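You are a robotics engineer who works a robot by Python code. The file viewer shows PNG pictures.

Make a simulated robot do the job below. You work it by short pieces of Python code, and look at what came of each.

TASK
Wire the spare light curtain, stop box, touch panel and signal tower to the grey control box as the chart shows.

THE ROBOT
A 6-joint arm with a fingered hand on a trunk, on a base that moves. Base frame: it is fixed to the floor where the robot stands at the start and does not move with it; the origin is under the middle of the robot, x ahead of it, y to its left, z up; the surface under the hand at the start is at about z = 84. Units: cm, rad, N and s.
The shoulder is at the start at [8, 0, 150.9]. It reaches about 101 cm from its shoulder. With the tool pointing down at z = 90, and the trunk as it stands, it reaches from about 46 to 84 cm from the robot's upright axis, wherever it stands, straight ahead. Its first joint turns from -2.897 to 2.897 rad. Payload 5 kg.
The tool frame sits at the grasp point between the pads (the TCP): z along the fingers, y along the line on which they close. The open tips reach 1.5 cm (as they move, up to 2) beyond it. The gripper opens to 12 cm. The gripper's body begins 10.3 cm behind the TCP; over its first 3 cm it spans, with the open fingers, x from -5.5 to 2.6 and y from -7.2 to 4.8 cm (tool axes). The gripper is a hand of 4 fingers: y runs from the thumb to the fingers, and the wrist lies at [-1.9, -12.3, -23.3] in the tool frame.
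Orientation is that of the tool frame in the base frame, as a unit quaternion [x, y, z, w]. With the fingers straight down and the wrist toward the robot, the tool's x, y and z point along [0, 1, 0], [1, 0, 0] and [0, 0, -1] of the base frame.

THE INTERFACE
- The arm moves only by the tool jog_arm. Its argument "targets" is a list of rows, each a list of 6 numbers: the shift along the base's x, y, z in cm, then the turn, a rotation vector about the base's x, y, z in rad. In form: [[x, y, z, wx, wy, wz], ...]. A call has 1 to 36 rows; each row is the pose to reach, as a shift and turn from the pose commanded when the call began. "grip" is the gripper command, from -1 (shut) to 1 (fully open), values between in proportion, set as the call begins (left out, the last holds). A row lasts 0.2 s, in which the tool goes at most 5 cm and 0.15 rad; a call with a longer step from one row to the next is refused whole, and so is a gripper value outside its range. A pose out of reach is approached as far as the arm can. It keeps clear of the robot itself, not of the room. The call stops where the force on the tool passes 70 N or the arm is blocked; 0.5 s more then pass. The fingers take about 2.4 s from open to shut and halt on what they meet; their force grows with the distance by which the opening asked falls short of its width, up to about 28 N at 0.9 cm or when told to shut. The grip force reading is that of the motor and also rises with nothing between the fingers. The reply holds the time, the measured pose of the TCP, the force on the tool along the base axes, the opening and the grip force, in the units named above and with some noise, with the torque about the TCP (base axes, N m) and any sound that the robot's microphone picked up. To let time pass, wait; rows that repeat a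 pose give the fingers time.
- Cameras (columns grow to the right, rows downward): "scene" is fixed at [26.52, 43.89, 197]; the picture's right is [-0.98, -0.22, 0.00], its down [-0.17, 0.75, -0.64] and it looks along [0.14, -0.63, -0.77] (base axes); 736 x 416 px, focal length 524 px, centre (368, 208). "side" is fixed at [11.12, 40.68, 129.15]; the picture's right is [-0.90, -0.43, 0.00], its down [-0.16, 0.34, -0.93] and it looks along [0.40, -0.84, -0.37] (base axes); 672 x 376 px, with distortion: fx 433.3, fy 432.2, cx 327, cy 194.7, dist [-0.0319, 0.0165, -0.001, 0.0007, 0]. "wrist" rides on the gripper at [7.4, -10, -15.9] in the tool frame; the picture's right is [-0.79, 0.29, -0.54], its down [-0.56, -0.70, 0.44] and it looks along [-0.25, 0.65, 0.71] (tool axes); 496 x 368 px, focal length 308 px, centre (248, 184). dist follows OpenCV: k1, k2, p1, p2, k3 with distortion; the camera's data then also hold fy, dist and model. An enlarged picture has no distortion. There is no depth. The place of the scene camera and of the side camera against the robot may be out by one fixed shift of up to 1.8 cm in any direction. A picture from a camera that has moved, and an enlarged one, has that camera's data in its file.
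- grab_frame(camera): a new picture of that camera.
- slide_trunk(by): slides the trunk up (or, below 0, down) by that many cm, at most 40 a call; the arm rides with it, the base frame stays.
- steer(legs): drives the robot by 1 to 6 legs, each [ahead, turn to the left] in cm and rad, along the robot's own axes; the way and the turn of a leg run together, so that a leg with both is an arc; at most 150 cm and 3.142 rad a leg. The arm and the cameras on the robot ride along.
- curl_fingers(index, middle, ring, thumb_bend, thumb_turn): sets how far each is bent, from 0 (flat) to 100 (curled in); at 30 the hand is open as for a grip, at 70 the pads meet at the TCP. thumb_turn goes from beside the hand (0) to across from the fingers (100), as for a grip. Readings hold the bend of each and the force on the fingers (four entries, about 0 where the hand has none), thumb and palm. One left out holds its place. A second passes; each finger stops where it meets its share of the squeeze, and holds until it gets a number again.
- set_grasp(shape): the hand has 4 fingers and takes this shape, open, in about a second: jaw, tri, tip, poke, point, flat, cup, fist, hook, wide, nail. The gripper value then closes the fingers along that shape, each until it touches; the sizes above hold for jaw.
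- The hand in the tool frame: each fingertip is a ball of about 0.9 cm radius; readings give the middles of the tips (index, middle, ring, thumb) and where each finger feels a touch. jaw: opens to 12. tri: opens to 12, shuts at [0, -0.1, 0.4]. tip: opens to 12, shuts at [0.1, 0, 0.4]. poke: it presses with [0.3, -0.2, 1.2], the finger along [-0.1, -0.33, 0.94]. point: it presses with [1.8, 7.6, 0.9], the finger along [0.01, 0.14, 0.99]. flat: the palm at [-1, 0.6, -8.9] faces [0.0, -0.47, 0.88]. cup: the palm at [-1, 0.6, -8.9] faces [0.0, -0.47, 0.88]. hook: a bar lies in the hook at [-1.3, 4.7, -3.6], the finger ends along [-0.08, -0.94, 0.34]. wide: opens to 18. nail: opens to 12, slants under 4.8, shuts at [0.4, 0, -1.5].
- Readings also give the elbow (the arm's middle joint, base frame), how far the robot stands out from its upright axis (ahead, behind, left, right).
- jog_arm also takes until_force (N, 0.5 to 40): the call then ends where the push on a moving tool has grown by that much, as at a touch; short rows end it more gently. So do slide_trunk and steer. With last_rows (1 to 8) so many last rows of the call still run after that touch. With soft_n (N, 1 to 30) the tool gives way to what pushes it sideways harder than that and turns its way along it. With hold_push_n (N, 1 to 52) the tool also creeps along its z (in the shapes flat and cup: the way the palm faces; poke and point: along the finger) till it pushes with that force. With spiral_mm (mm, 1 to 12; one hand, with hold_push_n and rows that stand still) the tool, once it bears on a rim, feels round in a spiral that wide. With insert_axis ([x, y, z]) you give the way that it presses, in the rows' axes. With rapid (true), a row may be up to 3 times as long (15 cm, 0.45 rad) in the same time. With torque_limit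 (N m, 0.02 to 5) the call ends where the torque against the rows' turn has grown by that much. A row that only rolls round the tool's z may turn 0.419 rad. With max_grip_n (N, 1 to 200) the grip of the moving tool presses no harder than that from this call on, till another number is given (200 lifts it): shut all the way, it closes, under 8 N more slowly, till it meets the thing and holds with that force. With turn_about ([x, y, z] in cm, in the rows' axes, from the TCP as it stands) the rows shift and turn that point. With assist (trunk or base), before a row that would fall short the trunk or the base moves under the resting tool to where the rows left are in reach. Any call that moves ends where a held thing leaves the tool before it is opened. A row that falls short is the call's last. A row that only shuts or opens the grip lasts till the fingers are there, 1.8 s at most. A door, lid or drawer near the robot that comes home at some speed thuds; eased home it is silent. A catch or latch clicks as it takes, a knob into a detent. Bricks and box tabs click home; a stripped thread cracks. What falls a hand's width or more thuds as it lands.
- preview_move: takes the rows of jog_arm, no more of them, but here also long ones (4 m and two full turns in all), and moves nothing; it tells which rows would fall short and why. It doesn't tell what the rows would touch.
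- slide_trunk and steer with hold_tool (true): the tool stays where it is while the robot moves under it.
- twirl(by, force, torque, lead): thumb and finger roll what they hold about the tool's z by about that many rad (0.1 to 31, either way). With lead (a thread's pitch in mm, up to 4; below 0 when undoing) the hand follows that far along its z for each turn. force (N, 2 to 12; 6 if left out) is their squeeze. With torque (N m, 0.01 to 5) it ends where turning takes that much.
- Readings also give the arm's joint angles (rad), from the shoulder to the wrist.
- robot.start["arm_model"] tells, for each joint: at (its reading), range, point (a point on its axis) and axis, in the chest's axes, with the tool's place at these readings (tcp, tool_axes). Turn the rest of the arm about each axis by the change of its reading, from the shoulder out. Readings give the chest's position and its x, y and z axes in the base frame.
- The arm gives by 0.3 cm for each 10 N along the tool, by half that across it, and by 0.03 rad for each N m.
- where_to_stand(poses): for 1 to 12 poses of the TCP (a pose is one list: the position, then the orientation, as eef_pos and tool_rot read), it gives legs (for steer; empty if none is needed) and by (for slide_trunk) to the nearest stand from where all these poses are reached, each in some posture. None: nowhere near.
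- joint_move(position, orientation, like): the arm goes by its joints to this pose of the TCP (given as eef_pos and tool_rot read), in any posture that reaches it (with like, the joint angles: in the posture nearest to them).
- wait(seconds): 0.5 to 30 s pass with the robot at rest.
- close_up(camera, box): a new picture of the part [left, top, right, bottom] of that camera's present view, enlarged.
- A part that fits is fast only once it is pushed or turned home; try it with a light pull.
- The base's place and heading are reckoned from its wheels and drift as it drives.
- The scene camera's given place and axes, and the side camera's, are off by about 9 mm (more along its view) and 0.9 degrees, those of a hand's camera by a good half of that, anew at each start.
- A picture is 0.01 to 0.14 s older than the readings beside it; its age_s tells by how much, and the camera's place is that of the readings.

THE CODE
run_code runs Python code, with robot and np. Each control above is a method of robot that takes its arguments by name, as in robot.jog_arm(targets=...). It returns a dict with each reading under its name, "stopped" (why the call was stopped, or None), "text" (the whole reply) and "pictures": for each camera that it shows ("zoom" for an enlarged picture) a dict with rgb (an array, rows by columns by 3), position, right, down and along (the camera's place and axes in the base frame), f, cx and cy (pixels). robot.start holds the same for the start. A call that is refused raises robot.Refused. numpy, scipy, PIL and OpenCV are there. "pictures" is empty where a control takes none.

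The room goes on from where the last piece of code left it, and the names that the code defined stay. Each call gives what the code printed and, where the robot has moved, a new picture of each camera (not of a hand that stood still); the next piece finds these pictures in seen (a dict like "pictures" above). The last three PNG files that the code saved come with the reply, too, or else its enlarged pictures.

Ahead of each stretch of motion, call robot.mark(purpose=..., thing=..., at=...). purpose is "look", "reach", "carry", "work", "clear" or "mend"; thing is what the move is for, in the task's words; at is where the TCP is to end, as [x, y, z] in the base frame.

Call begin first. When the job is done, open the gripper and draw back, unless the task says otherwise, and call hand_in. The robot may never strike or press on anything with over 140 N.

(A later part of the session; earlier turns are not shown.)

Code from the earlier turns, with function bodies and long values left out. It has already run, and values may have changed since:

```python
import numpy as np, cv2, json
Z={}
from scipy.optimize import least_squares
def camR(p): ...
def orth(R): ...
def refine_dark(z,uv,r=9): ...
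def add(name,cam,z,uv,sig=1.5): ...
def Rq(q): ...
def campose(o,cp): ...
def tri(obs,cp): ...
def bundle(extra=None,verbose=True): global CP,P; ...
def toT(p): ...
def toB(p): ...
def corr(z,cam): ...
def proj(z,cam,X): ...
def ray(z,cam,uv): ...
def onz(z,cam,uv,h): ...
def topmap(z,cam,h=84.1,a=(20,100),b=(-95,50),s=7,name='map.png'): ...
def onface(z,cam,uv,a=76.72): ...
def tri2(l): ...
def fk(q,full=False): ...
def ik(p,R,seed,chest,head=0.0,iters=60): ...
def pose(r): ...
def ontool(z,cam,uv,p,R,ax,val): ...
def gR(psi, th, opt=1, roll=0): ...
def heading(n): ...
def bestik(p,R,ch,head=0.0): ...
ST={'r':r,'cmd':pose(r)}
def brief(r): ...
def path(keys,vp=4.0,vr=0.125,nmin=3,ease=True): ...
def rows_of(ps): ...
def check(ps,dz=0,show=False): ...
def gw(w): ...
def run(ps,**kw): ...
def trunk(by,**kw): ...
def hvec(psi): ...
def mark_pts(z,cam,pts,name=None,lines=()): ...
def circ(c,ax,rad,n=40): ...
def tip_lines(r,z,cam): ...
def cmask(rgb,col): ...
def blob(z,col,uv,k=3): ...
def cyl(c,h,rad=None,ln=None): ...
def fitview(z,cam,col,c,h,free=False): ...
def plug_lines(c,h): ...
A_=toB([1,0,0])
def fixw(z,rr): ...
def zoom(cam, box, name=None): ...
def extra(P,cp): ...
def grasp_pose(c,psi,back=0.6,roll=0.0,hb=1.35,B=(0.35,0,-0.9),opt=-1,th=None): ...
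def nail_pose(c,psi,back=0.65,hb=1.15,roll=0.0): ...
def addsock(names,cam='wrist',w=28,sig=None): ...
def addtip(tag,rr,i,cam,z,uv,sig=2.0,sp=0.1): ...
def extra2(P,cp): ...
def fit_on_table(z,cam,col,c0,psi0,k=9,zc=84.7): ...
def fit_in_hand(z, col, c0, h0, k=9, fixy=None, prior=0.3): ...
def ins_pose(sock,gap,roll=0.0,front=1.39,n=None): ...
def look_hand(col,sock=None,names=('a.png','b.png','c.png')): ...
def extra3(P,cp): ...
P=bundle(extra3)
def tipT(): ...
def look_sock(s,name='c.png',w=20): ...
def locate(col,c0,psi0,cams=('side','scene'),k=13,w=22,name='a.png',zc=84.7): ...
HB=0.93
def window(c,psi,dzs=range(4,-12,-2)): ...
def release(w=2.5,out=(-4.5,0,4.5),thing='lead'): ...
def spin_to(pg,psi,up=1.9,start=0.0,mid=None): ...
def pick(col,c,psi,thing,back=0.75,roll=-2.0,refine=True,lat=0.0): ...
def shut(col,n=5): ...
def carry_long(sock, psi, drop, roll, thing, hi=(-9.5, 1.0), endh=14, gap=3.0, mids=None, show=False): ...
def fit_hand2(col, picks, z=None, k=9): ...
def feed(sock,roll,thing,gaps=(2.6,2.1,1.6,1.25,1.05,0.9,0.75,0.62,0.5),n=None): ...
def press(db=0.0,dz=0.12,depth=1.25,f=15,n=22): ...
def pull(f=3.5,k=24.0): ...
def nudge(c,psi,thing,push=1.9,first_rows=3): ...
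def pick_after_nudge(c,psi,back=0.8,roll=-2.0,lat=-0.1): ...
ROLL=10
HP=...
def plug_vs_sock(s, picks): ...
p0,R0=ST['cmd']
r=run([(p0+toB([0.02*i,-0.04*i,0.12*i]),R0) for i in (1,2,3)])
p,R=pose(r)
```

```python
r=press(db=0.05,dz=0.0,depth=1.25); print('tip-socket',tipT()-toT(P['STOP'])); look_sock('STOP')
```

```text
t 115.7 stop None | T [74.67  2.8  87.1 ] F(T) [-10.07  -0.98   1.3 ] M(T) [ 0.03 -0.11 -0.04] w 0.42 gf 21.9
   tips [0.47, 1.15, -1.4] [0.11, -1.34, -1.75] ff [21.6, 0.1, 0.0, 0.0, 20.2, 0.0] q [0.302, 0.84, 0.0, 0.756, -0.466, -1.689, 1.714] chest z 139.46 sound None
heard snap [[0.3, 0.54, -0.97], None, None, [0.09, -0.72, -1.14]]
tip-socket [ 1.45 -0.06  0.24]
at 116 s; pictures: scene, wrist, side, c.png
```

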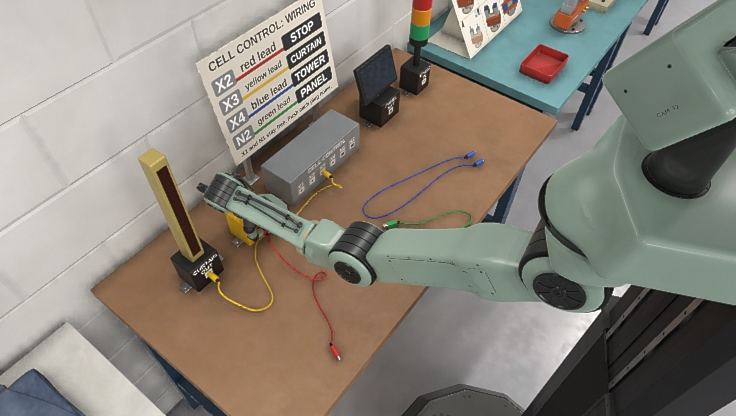

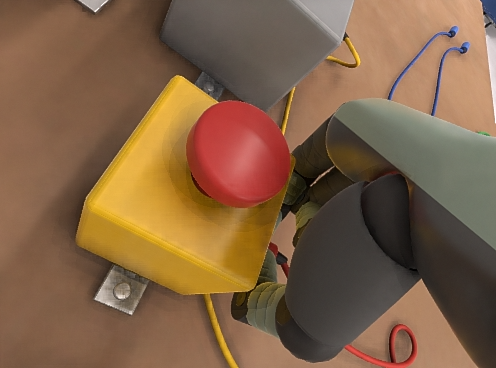

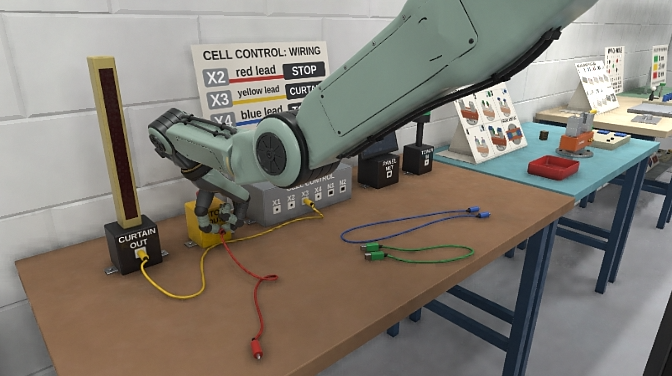

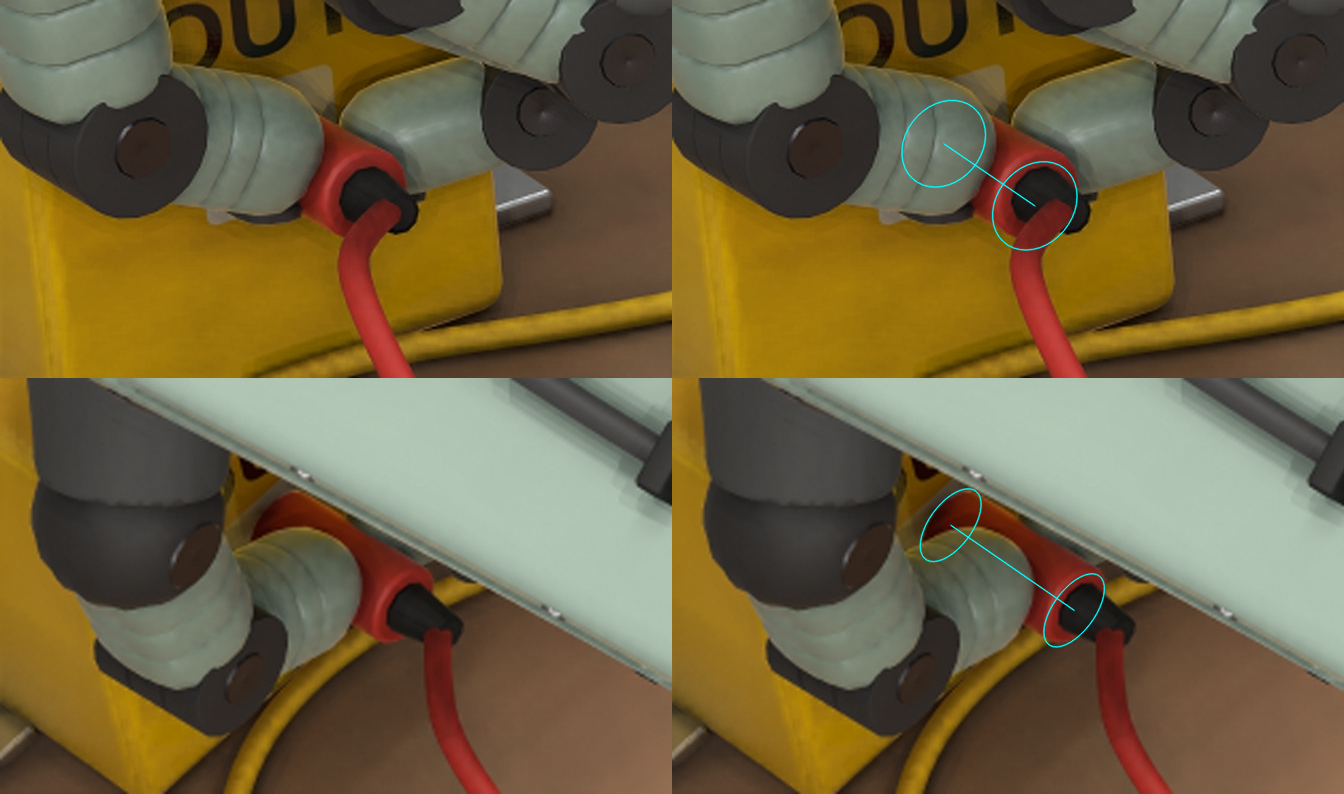

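```python
r=pull(f=4.5); look_sock('STOP')
c0=onz(robot.start['pictures']['scene'],'scene',(336,352),84.7)
cRB,psRB=locate('r',c0,165,k=35,name='b.png')
window(cRB,psRB,range(2,-20,-3))
```

```text
t 116.6 stop None | T [74.55  2.87 87.02] F(T) [ 1.74 -1.2  -0.3 ] M(T) [-0.01 -0.07  0.04] w 0.46 gf 13.2
   tips [0.47, 1.15, -1.4] [0.24, -1.53, -1.74] ff [14.5, 0.0, 0.0, 0.0, 14.3, 0.0] q [0.302, 0.822, 0.0, 0.791, -0.468, -1.703, 1.703] chest z 139.4 sound None
mean None None
plug [40.47 15.44 84.7 ] 158.3 res 0.76
2 ['0.0 (j4 1.67 j6 -1.31 j7 -1.30)', '0.0 (j4 1.74 j6 -1.36 j7 -1.26)']
-1 ['0.0 (j4 1.77 j6 -1.38 j7 -1.25)', '0.0 (j4 1.83 j6 -1.43 j7 -1.21)']
-4 ['0.0 (j4 1.86 j6 -1.46 j7 -1.20)', '0.0 (j4 1.92 j6 -1.50 j7 -1.16)']
-7 ['0.0 (j4 1.94 j6 -1.53 j7 -1.15)', '0.0 (j4 2.00 j6 -1.58 j7 -1.11)']
-10 ['0.0 (j4 2.02 j6 -1.60 j7 -1.10)', '0.0 (j4 2.07 j6 -1.65 j7 -1.06)']
-13 ['0.0 (j4 2.10 j6 -1.68 j7 -1.04)', '0.0 (j4 2.14 j6 -1.73 j7 -1.01)']
-16 ['0.0 (j4 2.16 j6 -1.76 j7 -0.99)', '0.0 (j4 2.21 j6 -1.81 j7 -0.95)']
-19 ['0.0 (j4 2.23 j6 -1.83 j7 -0.93)', '0.0 (j4 2.27 j6 -1.89 j7 -0.89)']
at 117 s; pictures: scene, wrist, side, c.png, b.png
```

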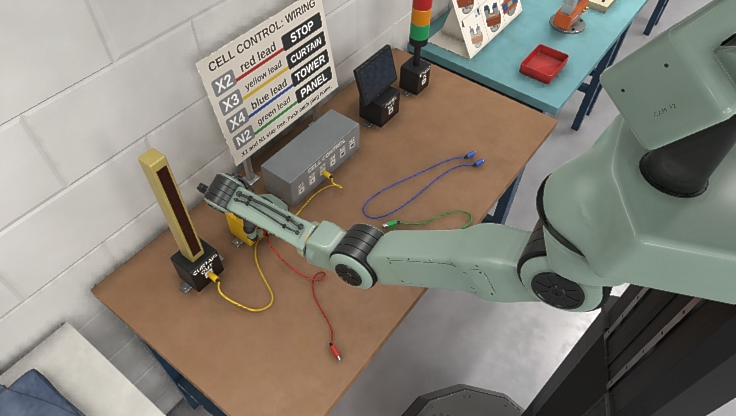

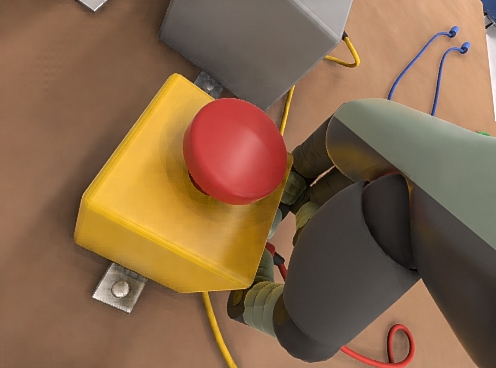

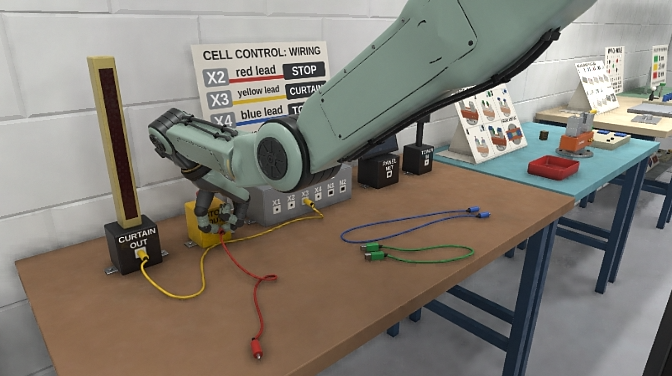

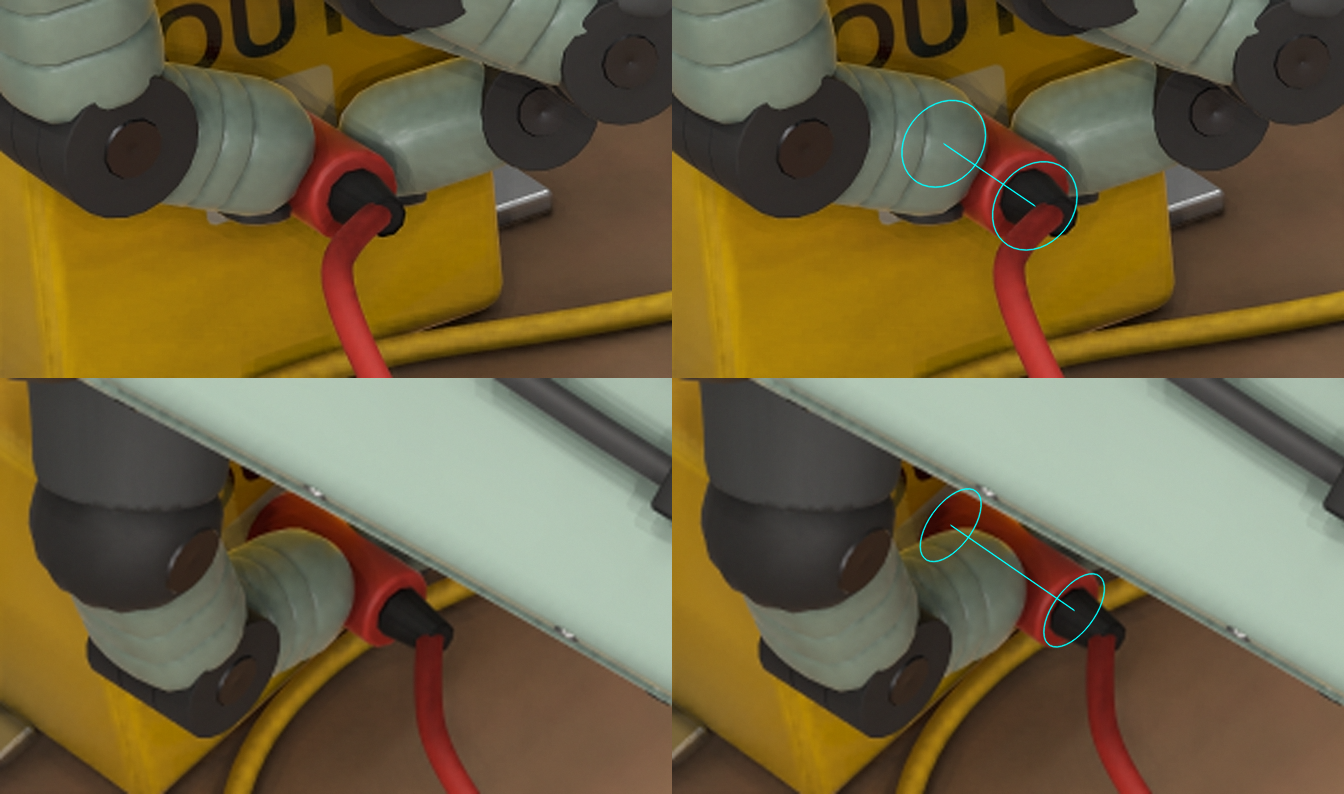

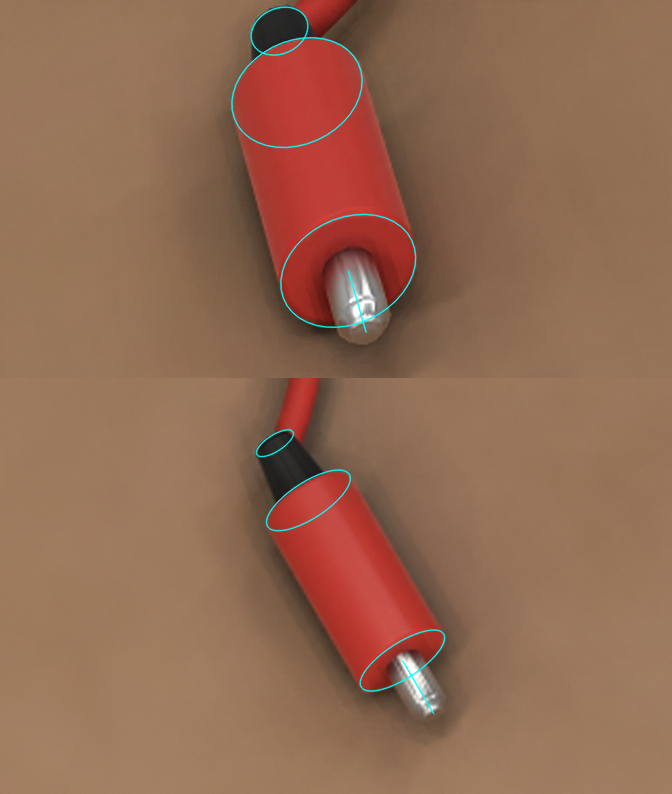

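```python
r=release(thing='red lead',out=(-4.5,0,3.0))
pg,Rg=nail_pose(cRB,psRB,back=0.8,hb=HB)
robot.mark(purpose='reach',thing='red lead',at=pg.tolist())
p0,R0=ST['cmd']
keys=[(toB([61,7,91]),gR(40,0,1)),(toB([50,13,91.5]),gR(90,0,1)),(toB([41.5,15.2,88.5]),gR(140,0,1)),(pg+[0,0,1.7],Rg)]
ps=path(keys,vr=0.137)
if check(ps)<0.3:
    r=run(ps,grip=gw(2.4))
    Z['w']=zoom('wrist',[170,170,350,330]); mark_pts(Z['w'],'wrist',[],'b.png',plug_lines(cRB,hvec(psRB))+tip_lines(r,Z['w'],'wrist'))
    p,R=pose(r); print(R.T@(cRB-p))
    cRB2,ps2=pick('r',cRB,psRB,'red lead',back=0.8,refine=True)
    if ST['r']['stopped'] and pose(ST['r'])[0][2]<83.6: c,h=shut('r')
else: check(ps,show=True)
look_sock('STOP')
```

```text
t 119.3 stop None | T [69.87  3.05 90.05] F(T) [-0.3   0.19  0.  ] M(T) [0.02 0.02 0.02] w 2.61 gf 0.0
   tips [0.41, 2.13, -1.49] [0.2, -2.33, -1.6] ff [0.0, 0.0, 0.1, 0.0, 0.0, 0.1] q [0.293, 0.667, 0.0, 1.175, -0.492, -1.909, 1.606] chest z 139.4 sound None
rows 23 ik worst 0.0 q end [ 0.43 -0.12  0.    2.1   0.6  -1.69 -1.04] min [ 0.14 -0.2   0.    1.22 -0.59 -1.91 -1.04] max [ 0.43  0.64  0.    2.33  0.6  -1.52  1.55]
t 124.4 stop None | T [41.68 15.13 84.91] F(T) [ 0.97 -0.22  0.5 ] M(T) [-0.01 -0.    0.01] w 2.38 gf 0.1
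   tips [0.42, 2.09, -1.48] [0.33, -2.24, -1.63] ff [0.0, 0.1, 0.1, 0.0, 0.0, 0.1] q [0.428, -0.126, 0.0, 2.098, 0.599, -1.679, -1.038] chest z 139.4 sound None
[ 1.24 -0.16  0.21]
refit [40.55 15.53 84.7 ] 160.2 3.44 was [40.47 15.44 84.7 ] 158.29960362759033
t 126.3 stop stopped in row 7: the force on the tool changed by as much as was asked; the commanded pose now lies on the row's line, as far along as the tool got | T [41.7  15.18 83.38] F(T) [-0.47 -0.43  1.  ] M(T) [-0.01  0.01  0.01] w 2.38 gf 0.0
   tips [0.42, 2.09, -1.48] [0.33, -2.24, -1.63] ff [0.0, 0.0, 0.0, 0.1, 1.0, 0.1] q [0.445, -0.145, 0.0, 2.058, 0.628, -1.625, -1.082] chest z 139.4 sound None
[None, None, None, [0.32, -2.18, -0.56]]
ball heights [np.float64(0.93), np.float64(0.94)]
t 128.2 stop None | T [41.52 15.14 83.42] F(T) [-0.1   0.72  4.  ] M(T) [ 0.   -0.01  0.  ] w 0.93 gf 5.5
   tips [0.45, 1.19, -1.55] [0.28, -1.65, -1.63] ff [6.3, 0.1, 0.0, 0.0, 5.2, 0.1] q [0.445, -0.147, 0.0, 2.054, 0.63, -1.623, -1.084] chest z 139.43 sound None
[[0.59, 0.54, -1.28], None, None, [0.32, -1.02, -1.6]]
in hand [ 1.1  -0.23 -1.42] [ 1.   -0.04 -0.  ] 0.37486059172140074
at 128 s; pictures: scene, wrist, side, b.png, a.png, c.png
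```

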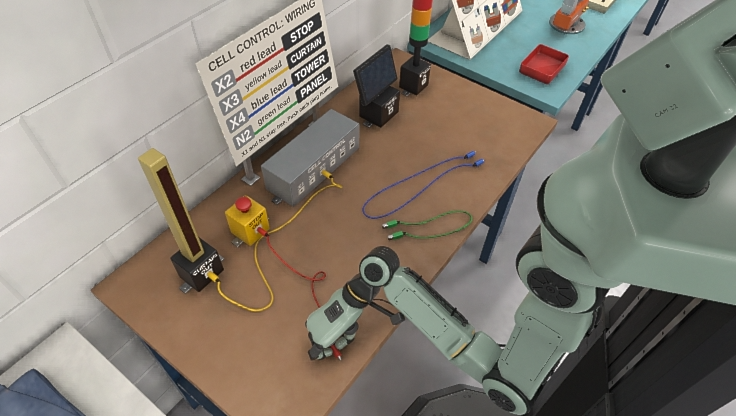

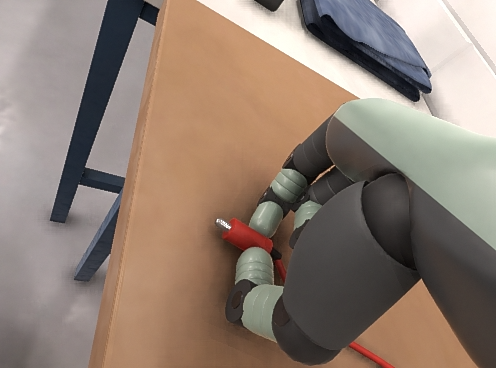

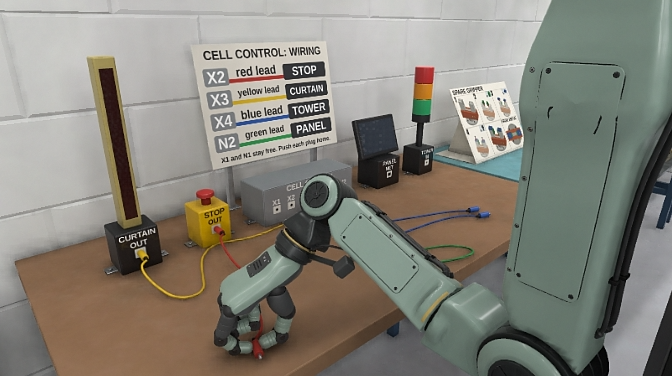

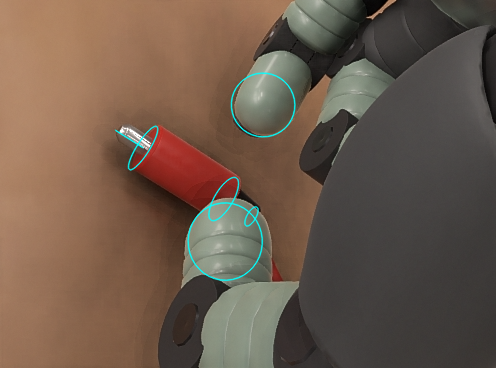

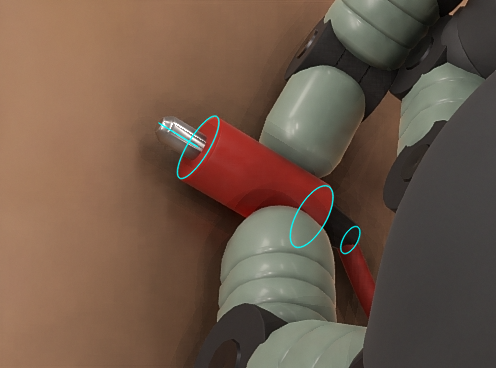

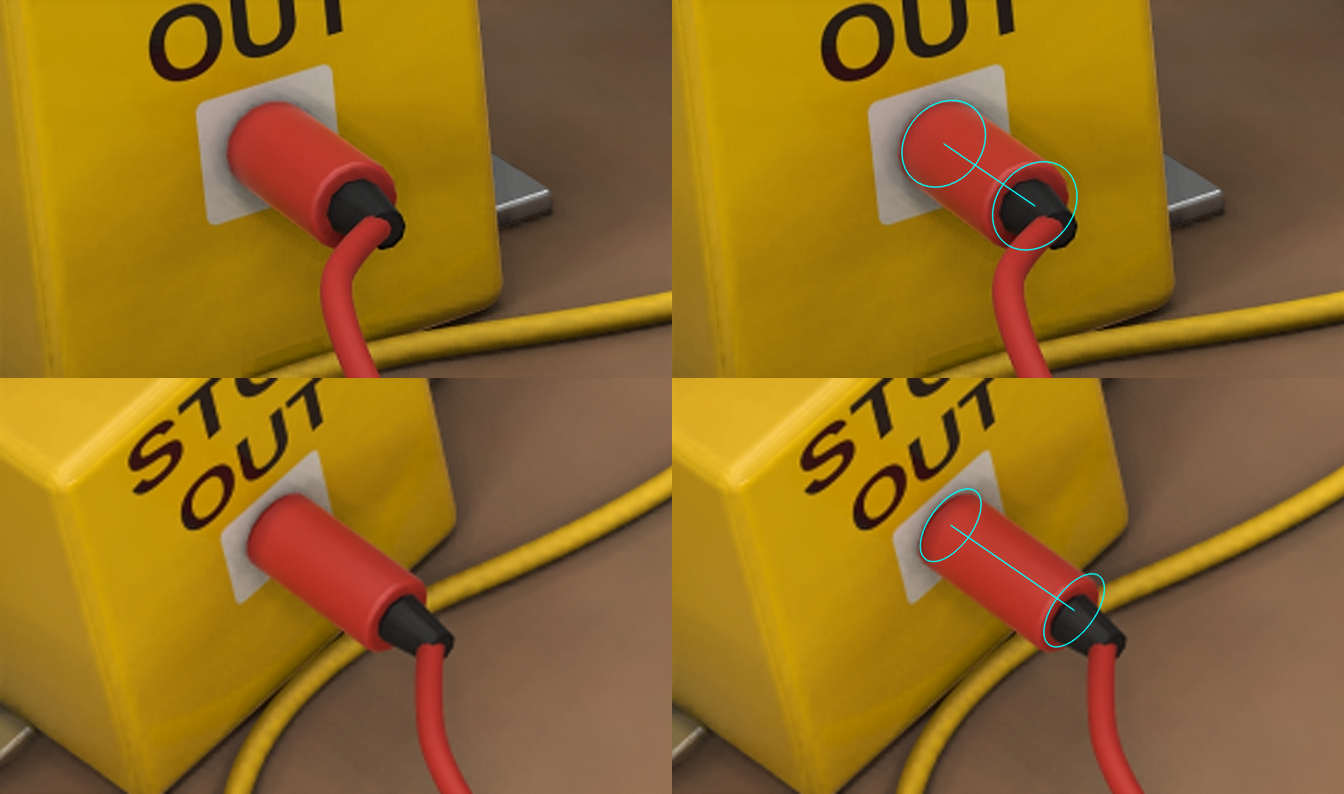

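```python
HP={'c':np.array([1.1,-0.23,-1.33]),'h':np.array([1.0,-0.05,-0.01])}; HP['h']/=np.linalg.norm(HP['h'])
ROLL=-15
r=carry_long('X2',psRB,4.5,ROLL,'red lead',hi=(-10.5,1.0))
look_hand('r',P['X2'])
```

```text
rows 21 ik worst 0.0 q end [ 0.5   0.39  0.    1.56 -0.83 -1.54  1.1 ] min [ 0.26 -0.27  0.    1.56 -0.83 -1.65 -1.06] max [ 0.5   0.39  0.    2.3   0.63 -1.38  1.1 ]
home q [ 0.48  0.83  0.    0.72 -0.91 -1.55  1.58] 0.0
t 132.8 stop None | T [ 66.46 -17.4   92.53] F(T) [-0.9  -0.18 -0.4 ] M(T) [ 0.03 -0.02 -0.04] w 0.85 gf 5.3
   tips [0.45, 1.19, -1.55] [0.44, -1.74, -1.69] ff [3.4, 0.0, 0.0, 0.1, 3.7, 0.0] q [0.496, 0.387, 0.0, 1.552, -0.833, -1.532, 1.105] chest z 139.42 sound None
t 134.0 stop None | T [ 66.34 -17.39  88.12] F(T) [ 0.54  0.02 -0.4 ] M(T) [0.02 0.01 0.  ] w 0.86 gf 4.5
   tips [0.45, 1.19, -1.55] [0.44, -1.74, -1.69] ff [3.5, 0.1, 0.0, 0.1, 3.7, 0.0] q [0.494, 0.384, 0.0, 1.548, -0.833, -1.525, 1.11] chest z 135.21 sound None
rows 5 ik worst 0.0 q end [ 0.49  0.68  0.    1.01 -0.91 -1.63  1.47] min [ 0.49  0.41  0.    1.01 -0.91 -1.63  1.14] max [ 0.49  0.68  0.    1.5  -0.85 -1.54  1.47]
t 135.4 stop None | T [ 71.23 -18.84  86.94] F(T) [ 0.47 -0.56 -0.1 ] M(T) [ 0.   -0.01 -0.04] w 0.88 gf 5.1
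   tips [0.45, 1.19, -1.55] [0.25, -1.73, -1.69] ff [3.7, 0.0, 0.1, 0.1, 3.8, 0.0] q [0.485, 0.684, 0.0, 1.004, -0.915, -1.63, 1.471] chest z 135.2 sound None
[[0.52, 0.55, -1.38], None, None, [0.35, -0.81, -1.56]]
at 135 s; pictures: scene, wrist, side, a.png, b.png, c.png
```

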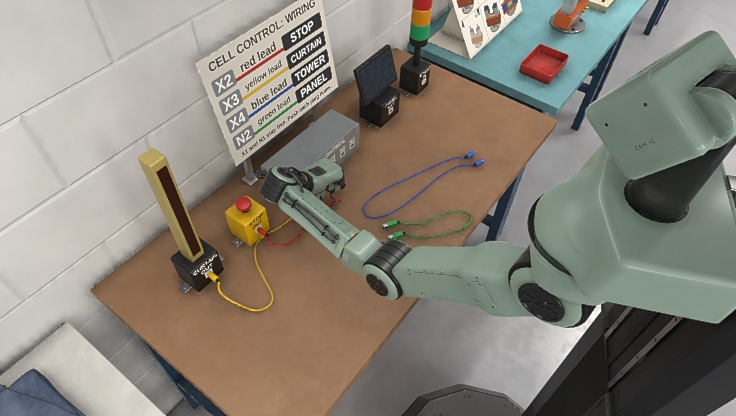

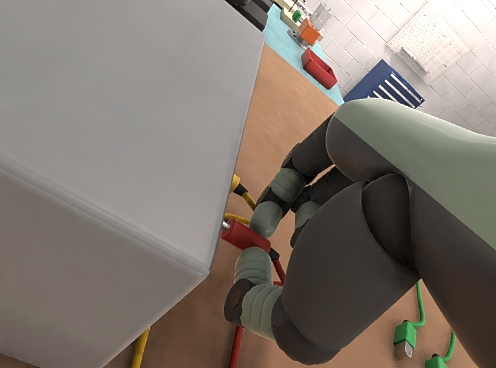

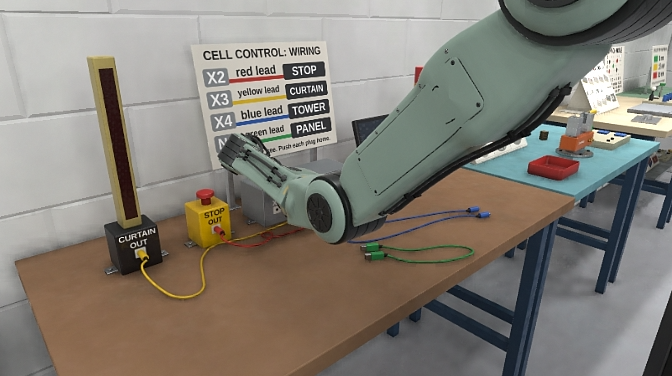

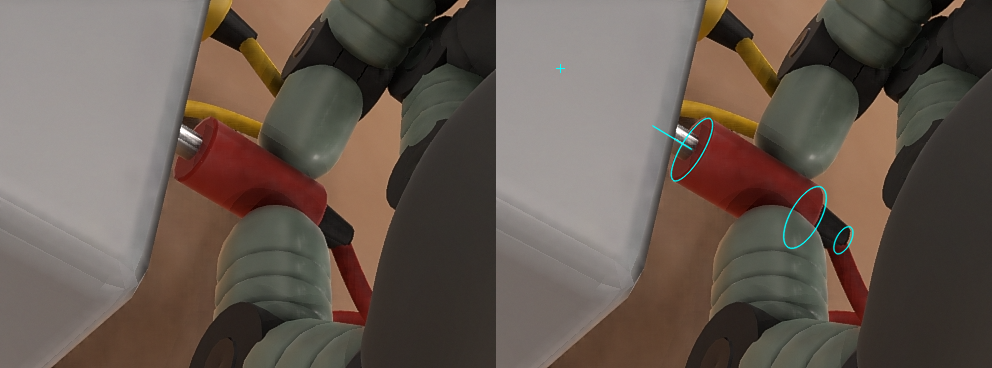

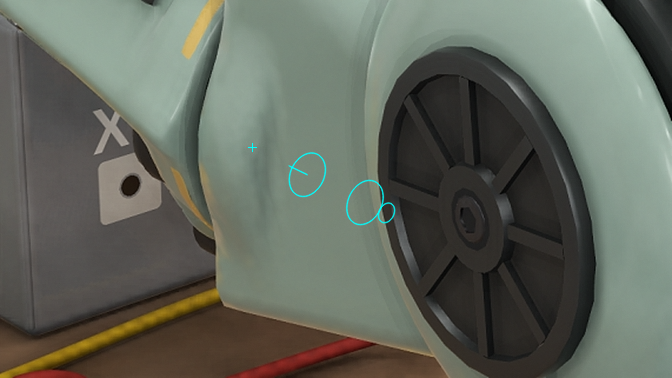

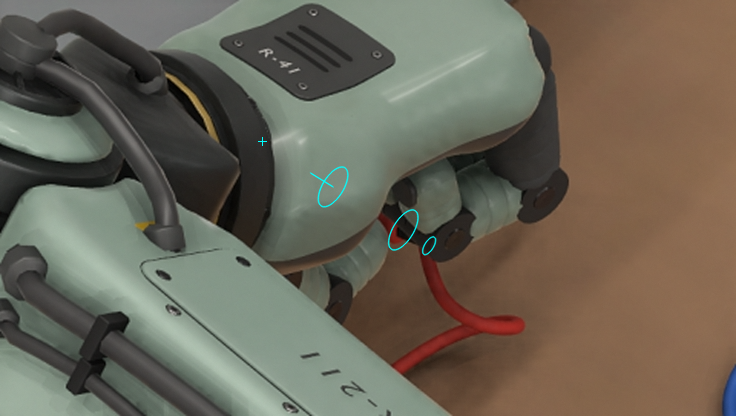

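```python
HP=fit_hand2('r',[(Z['w'],'wrist',1.39,(196,150),1.5),(Z['w'],'wrist',-2.3,(347,237),3)])
print('cmd',toT(ST['cmd'][0]),'meas',toT(pose(ST['r'])[0]),'tip-socket',tipT()-toT(P['X2']))
ST['cmd']=((ST['cmd'][0]+pose(ST['r'])[0])/2,ST['cmd'][1])
P['X2a']=P['X2']+[0,0,0.08]
r=feed('X2a',ROLL,'red lead'); print('cmd',toT(ST['cmd'][0])); look_sock('X2')
p,R=pose(r); Z['w']=zoom('wrist',[205,165,328,290]); mark_pts(Z['w'],'wrist',[],'a.png',plug_lines(p+R@HP['c'],R@HP['h'])+plug_lines(P['X3']-1.39*A_,A_));
```

```text
in hand [ 1.14 -0.27 -1.38] [ 1.   -0.06 -0.02] cost 12.0
cmd [ 71.16 -18.97  86.87] meas [ 71.23 -18.84  86.94] tip-socket [-1.93  0.2   0.12]
t 137.4 stop None | T [ 73.43 -19.12  86.95] F(T) [-3.35  0.15 -0.1 ] M(T) [-0.02 -0.06  0.  ] w 0.88 gf 5.5
   tips [0.45, 1.19, -1.55] [0.31, -1.6, -1.74] ff [3.3, 0.0, 0.0, 0.1, 3.4, 0.0] q [0.487, 0.778, 0.0, 0.827, -0.906, -1.588, 1.536] chest z 135.2 sound None
tip-socket [ 0.29 -0.11  0.03] None
cmd [ 73.61 -19.01  86.92]
at 137 s; pictures: scene, wrist, side, c.png, a.png
```

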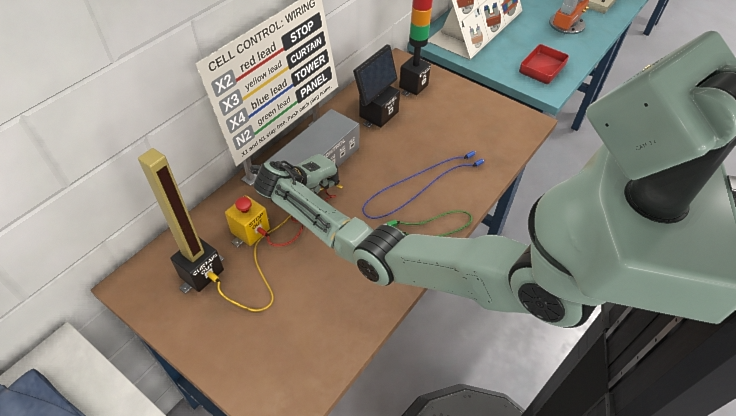

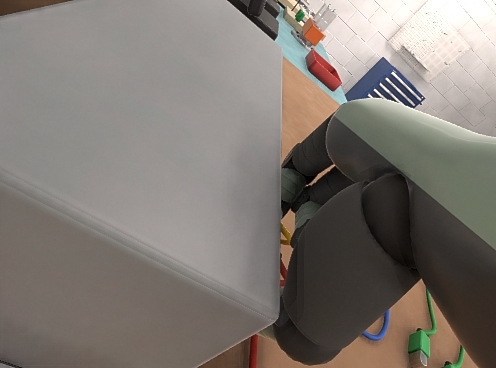

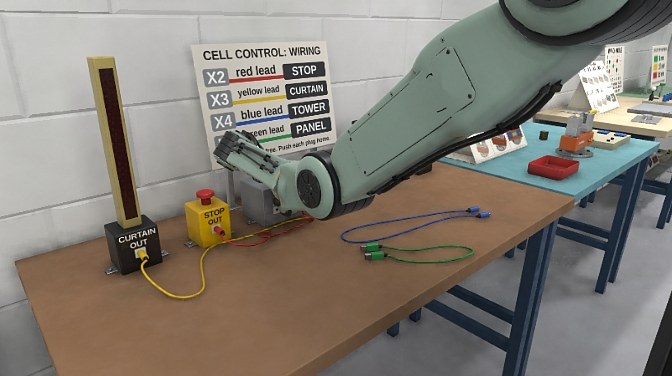

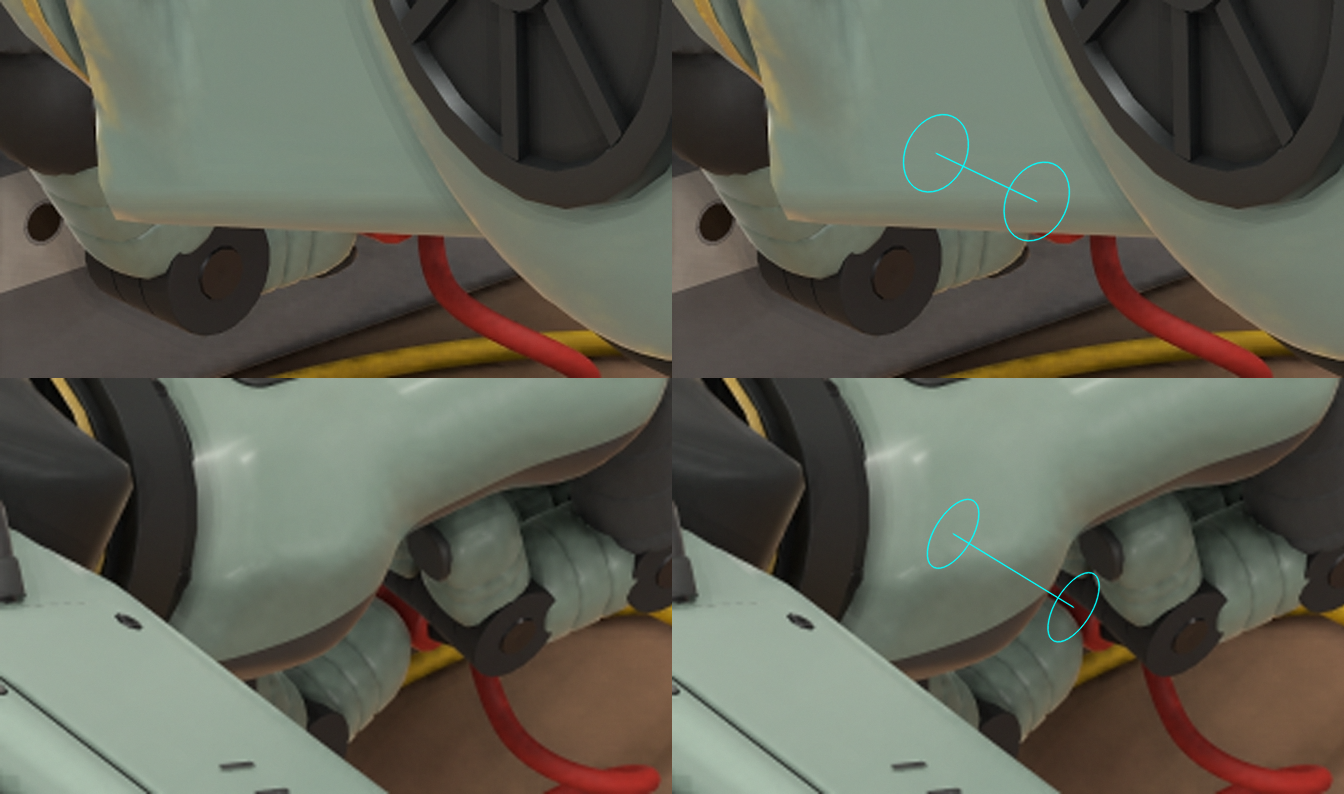

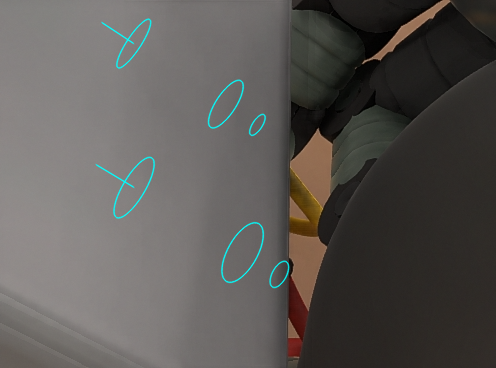

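```python
r=press(db=0.12,dz=0.03,depth=1.25); print('tip-socket',tipT()-toT(P['X2'])); look_sock('X2')
```

```text
t 139.7 stop None | T [ 74.24 -18.89  86.96] F(T) [-14.26  -1.65   1.6 ] M(T) [ 0.05 -0.53  0.32] w 0.61 gf 22.4
   tips [0.5, 1.08, -1.57] [0.13, -1.43, -1.75] ff [20.0, 0.0, 0.0, 0.0, 23.2, 0.0] q [0.483, 0.815, 0.0, 0.752, -0.904, -1.56, 1.569] chest z 135.3 sound None
heard snap [[0.38, 0.52, -1.21], None, None, [0.18, -0.85, -1.39]]
tip-socket [1.08 0.13 0.17]
at 140 s; pictures: scene, wrist, side, c.png
```

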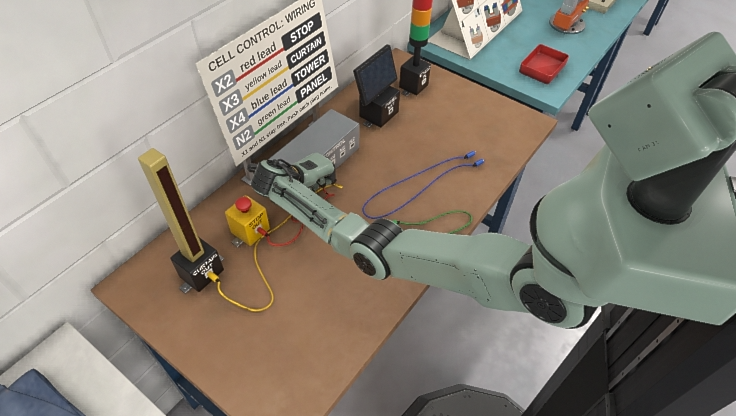

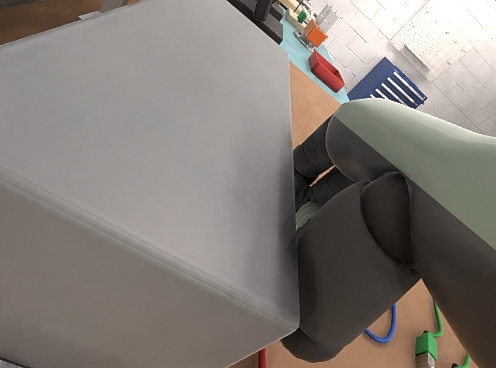

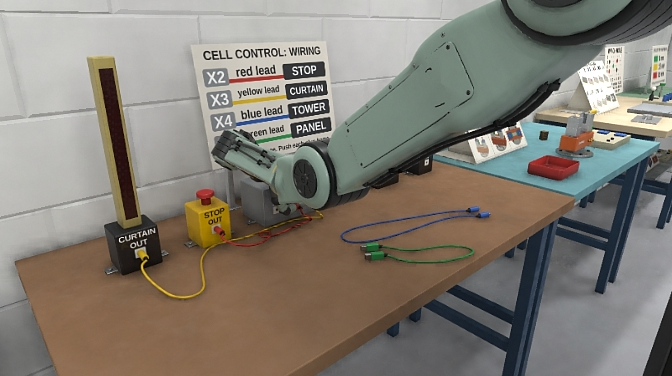

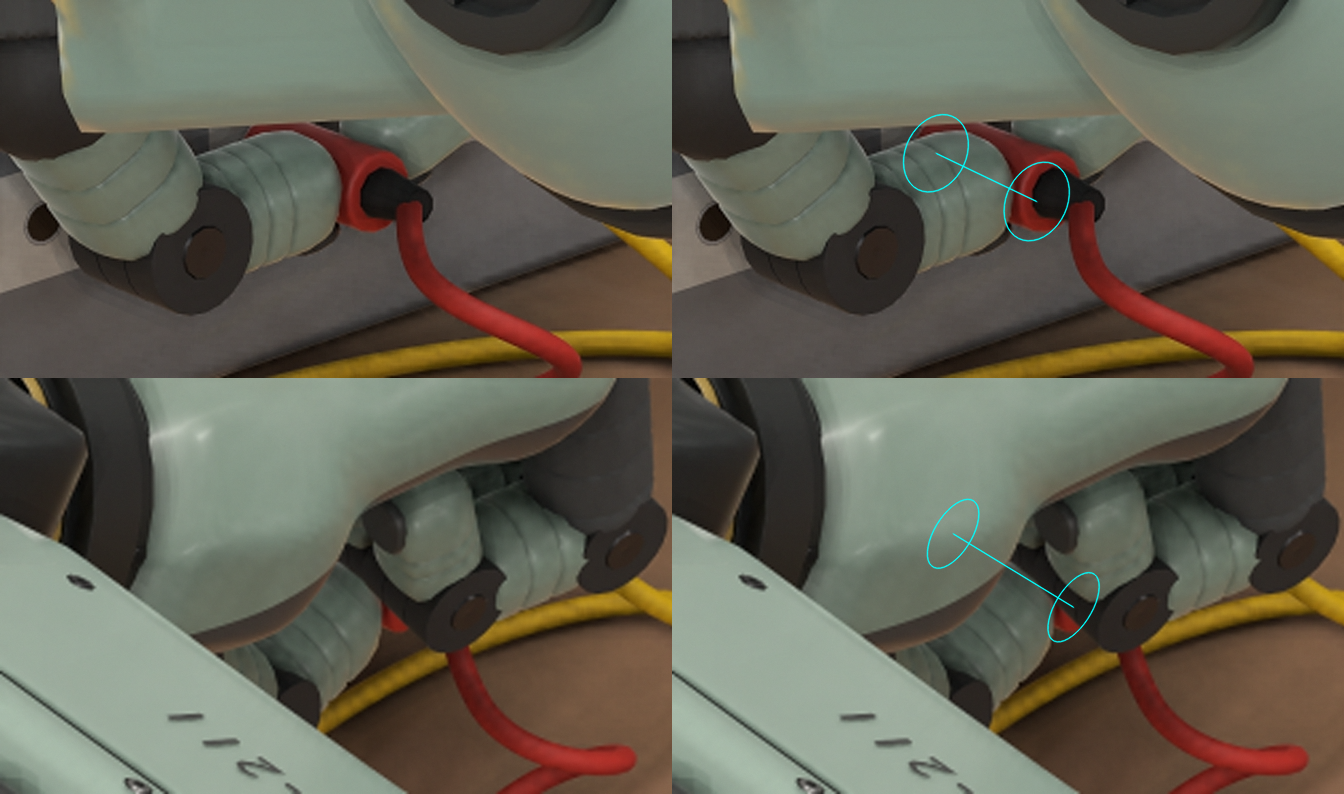

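```python
r=pull(f=5); look_sock('X2',name='a.png')
if toT(r['force'])[0]>1.0 and not r.get('heard'):
    r=release(w=2.2,thing='red lead',out=(-6,0,5.0)); print(r.get('heard')); look_sock('X2')
```

```text
t 140.8 stop None | T [ 74.07 -18.78  87.02] F(T) [-0.28 -0.35  1.1 ] M(T) [ 0.11 -0.19  0.14] w 0.62 gf 12.4
   tips [0.5, 1.08, -1.57] [0.36, -1.53, -1.71] ff [10.4, 0.0, 0.0, 0.1, 13.7, 0.0] q [0.482, 0.806, 0.0, 0.773, -0.909, -1.578, 1.559] chest z 135.25 sound None
mean None None
at 141 s; pictures: scene, wrist, side, a.png
```

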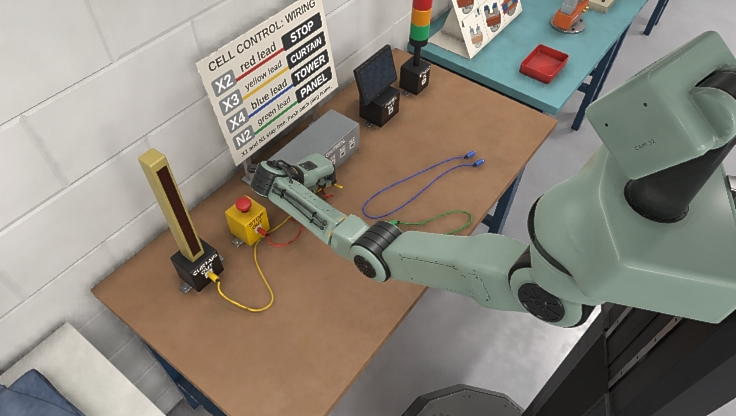

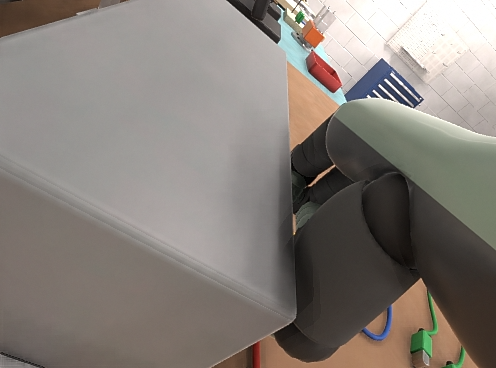

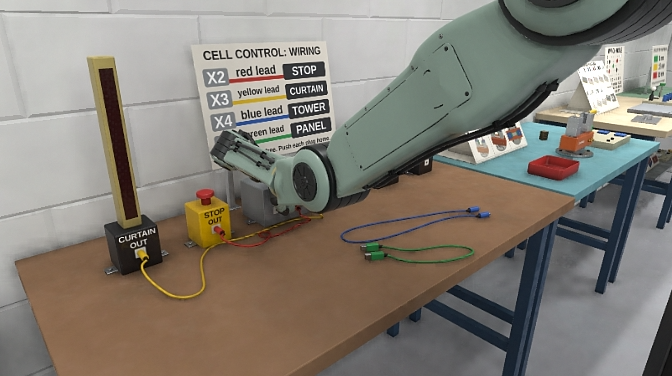

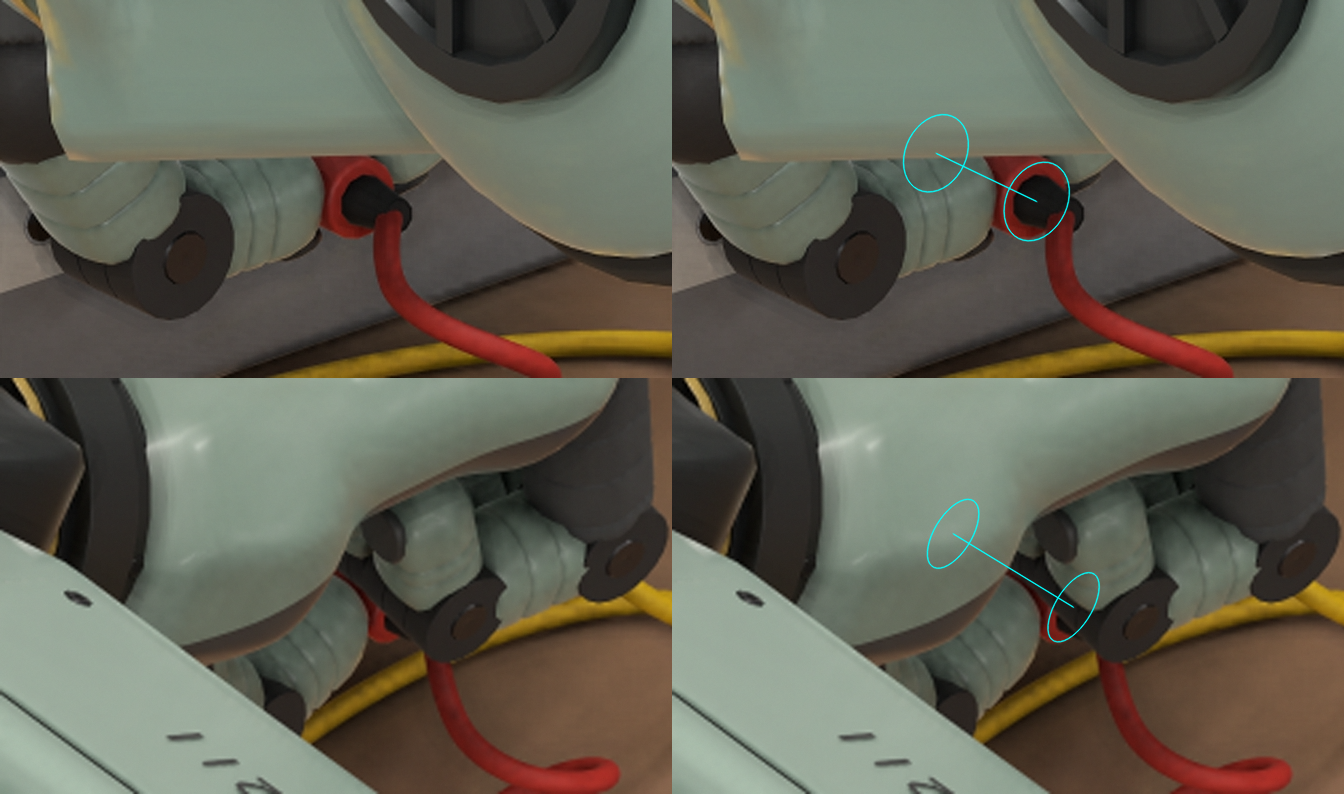

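```python
p0,R0=ST['cmd']
r=run([(p0+toB([-d,0,0]),R0) for d in (0.12,0.22)]); look_sock('X2',name='a.png')
if toT(r['force'])[0]>1.0 and not r.get('heard'):
    r=release(w=2.2,thing='red lead',out=(-6,0,5.0)); print(r.get('heard')); look_sock('X2')
```

```text
t 141.6 stop None | T [ 73.99 -18.74  87.02] F(T) [4.31 0.39 0.3 ] M(T) [ 0.06 -0.03  0.03] w 0.62 gf 12.1
   tips [0.55, 1.08, -1.53] [0.49, -1.44, -1.74] ff [11.0, 0.0, 0.0, 0.0, 12.1, 0.0] q [0.482, 0.801, 0.0, 0.787, -0.911, -1.583, 1.552] chest z 135.2 sound None
t 144.5 stop None | T [ 67.76 -19.12  91.99] F(T) [0.73 0.33 0.3 ] M(T) [-0.01 -0.06 -0.01] w 2.4 gf 0.2
   tips [0.42, 2.07, -1.4] [0.29, -2.15, -1.76] ff [0.1, 0.0, 0.0, 0.0, 0.0, 0.0] q [0.492, 0.604, 0.0, 1.297, -0.934, -1.763, 1.297] chest z 135.26 sound None
None
at 145 s; pictures: scene, wrist, side, a.png, c.png
```

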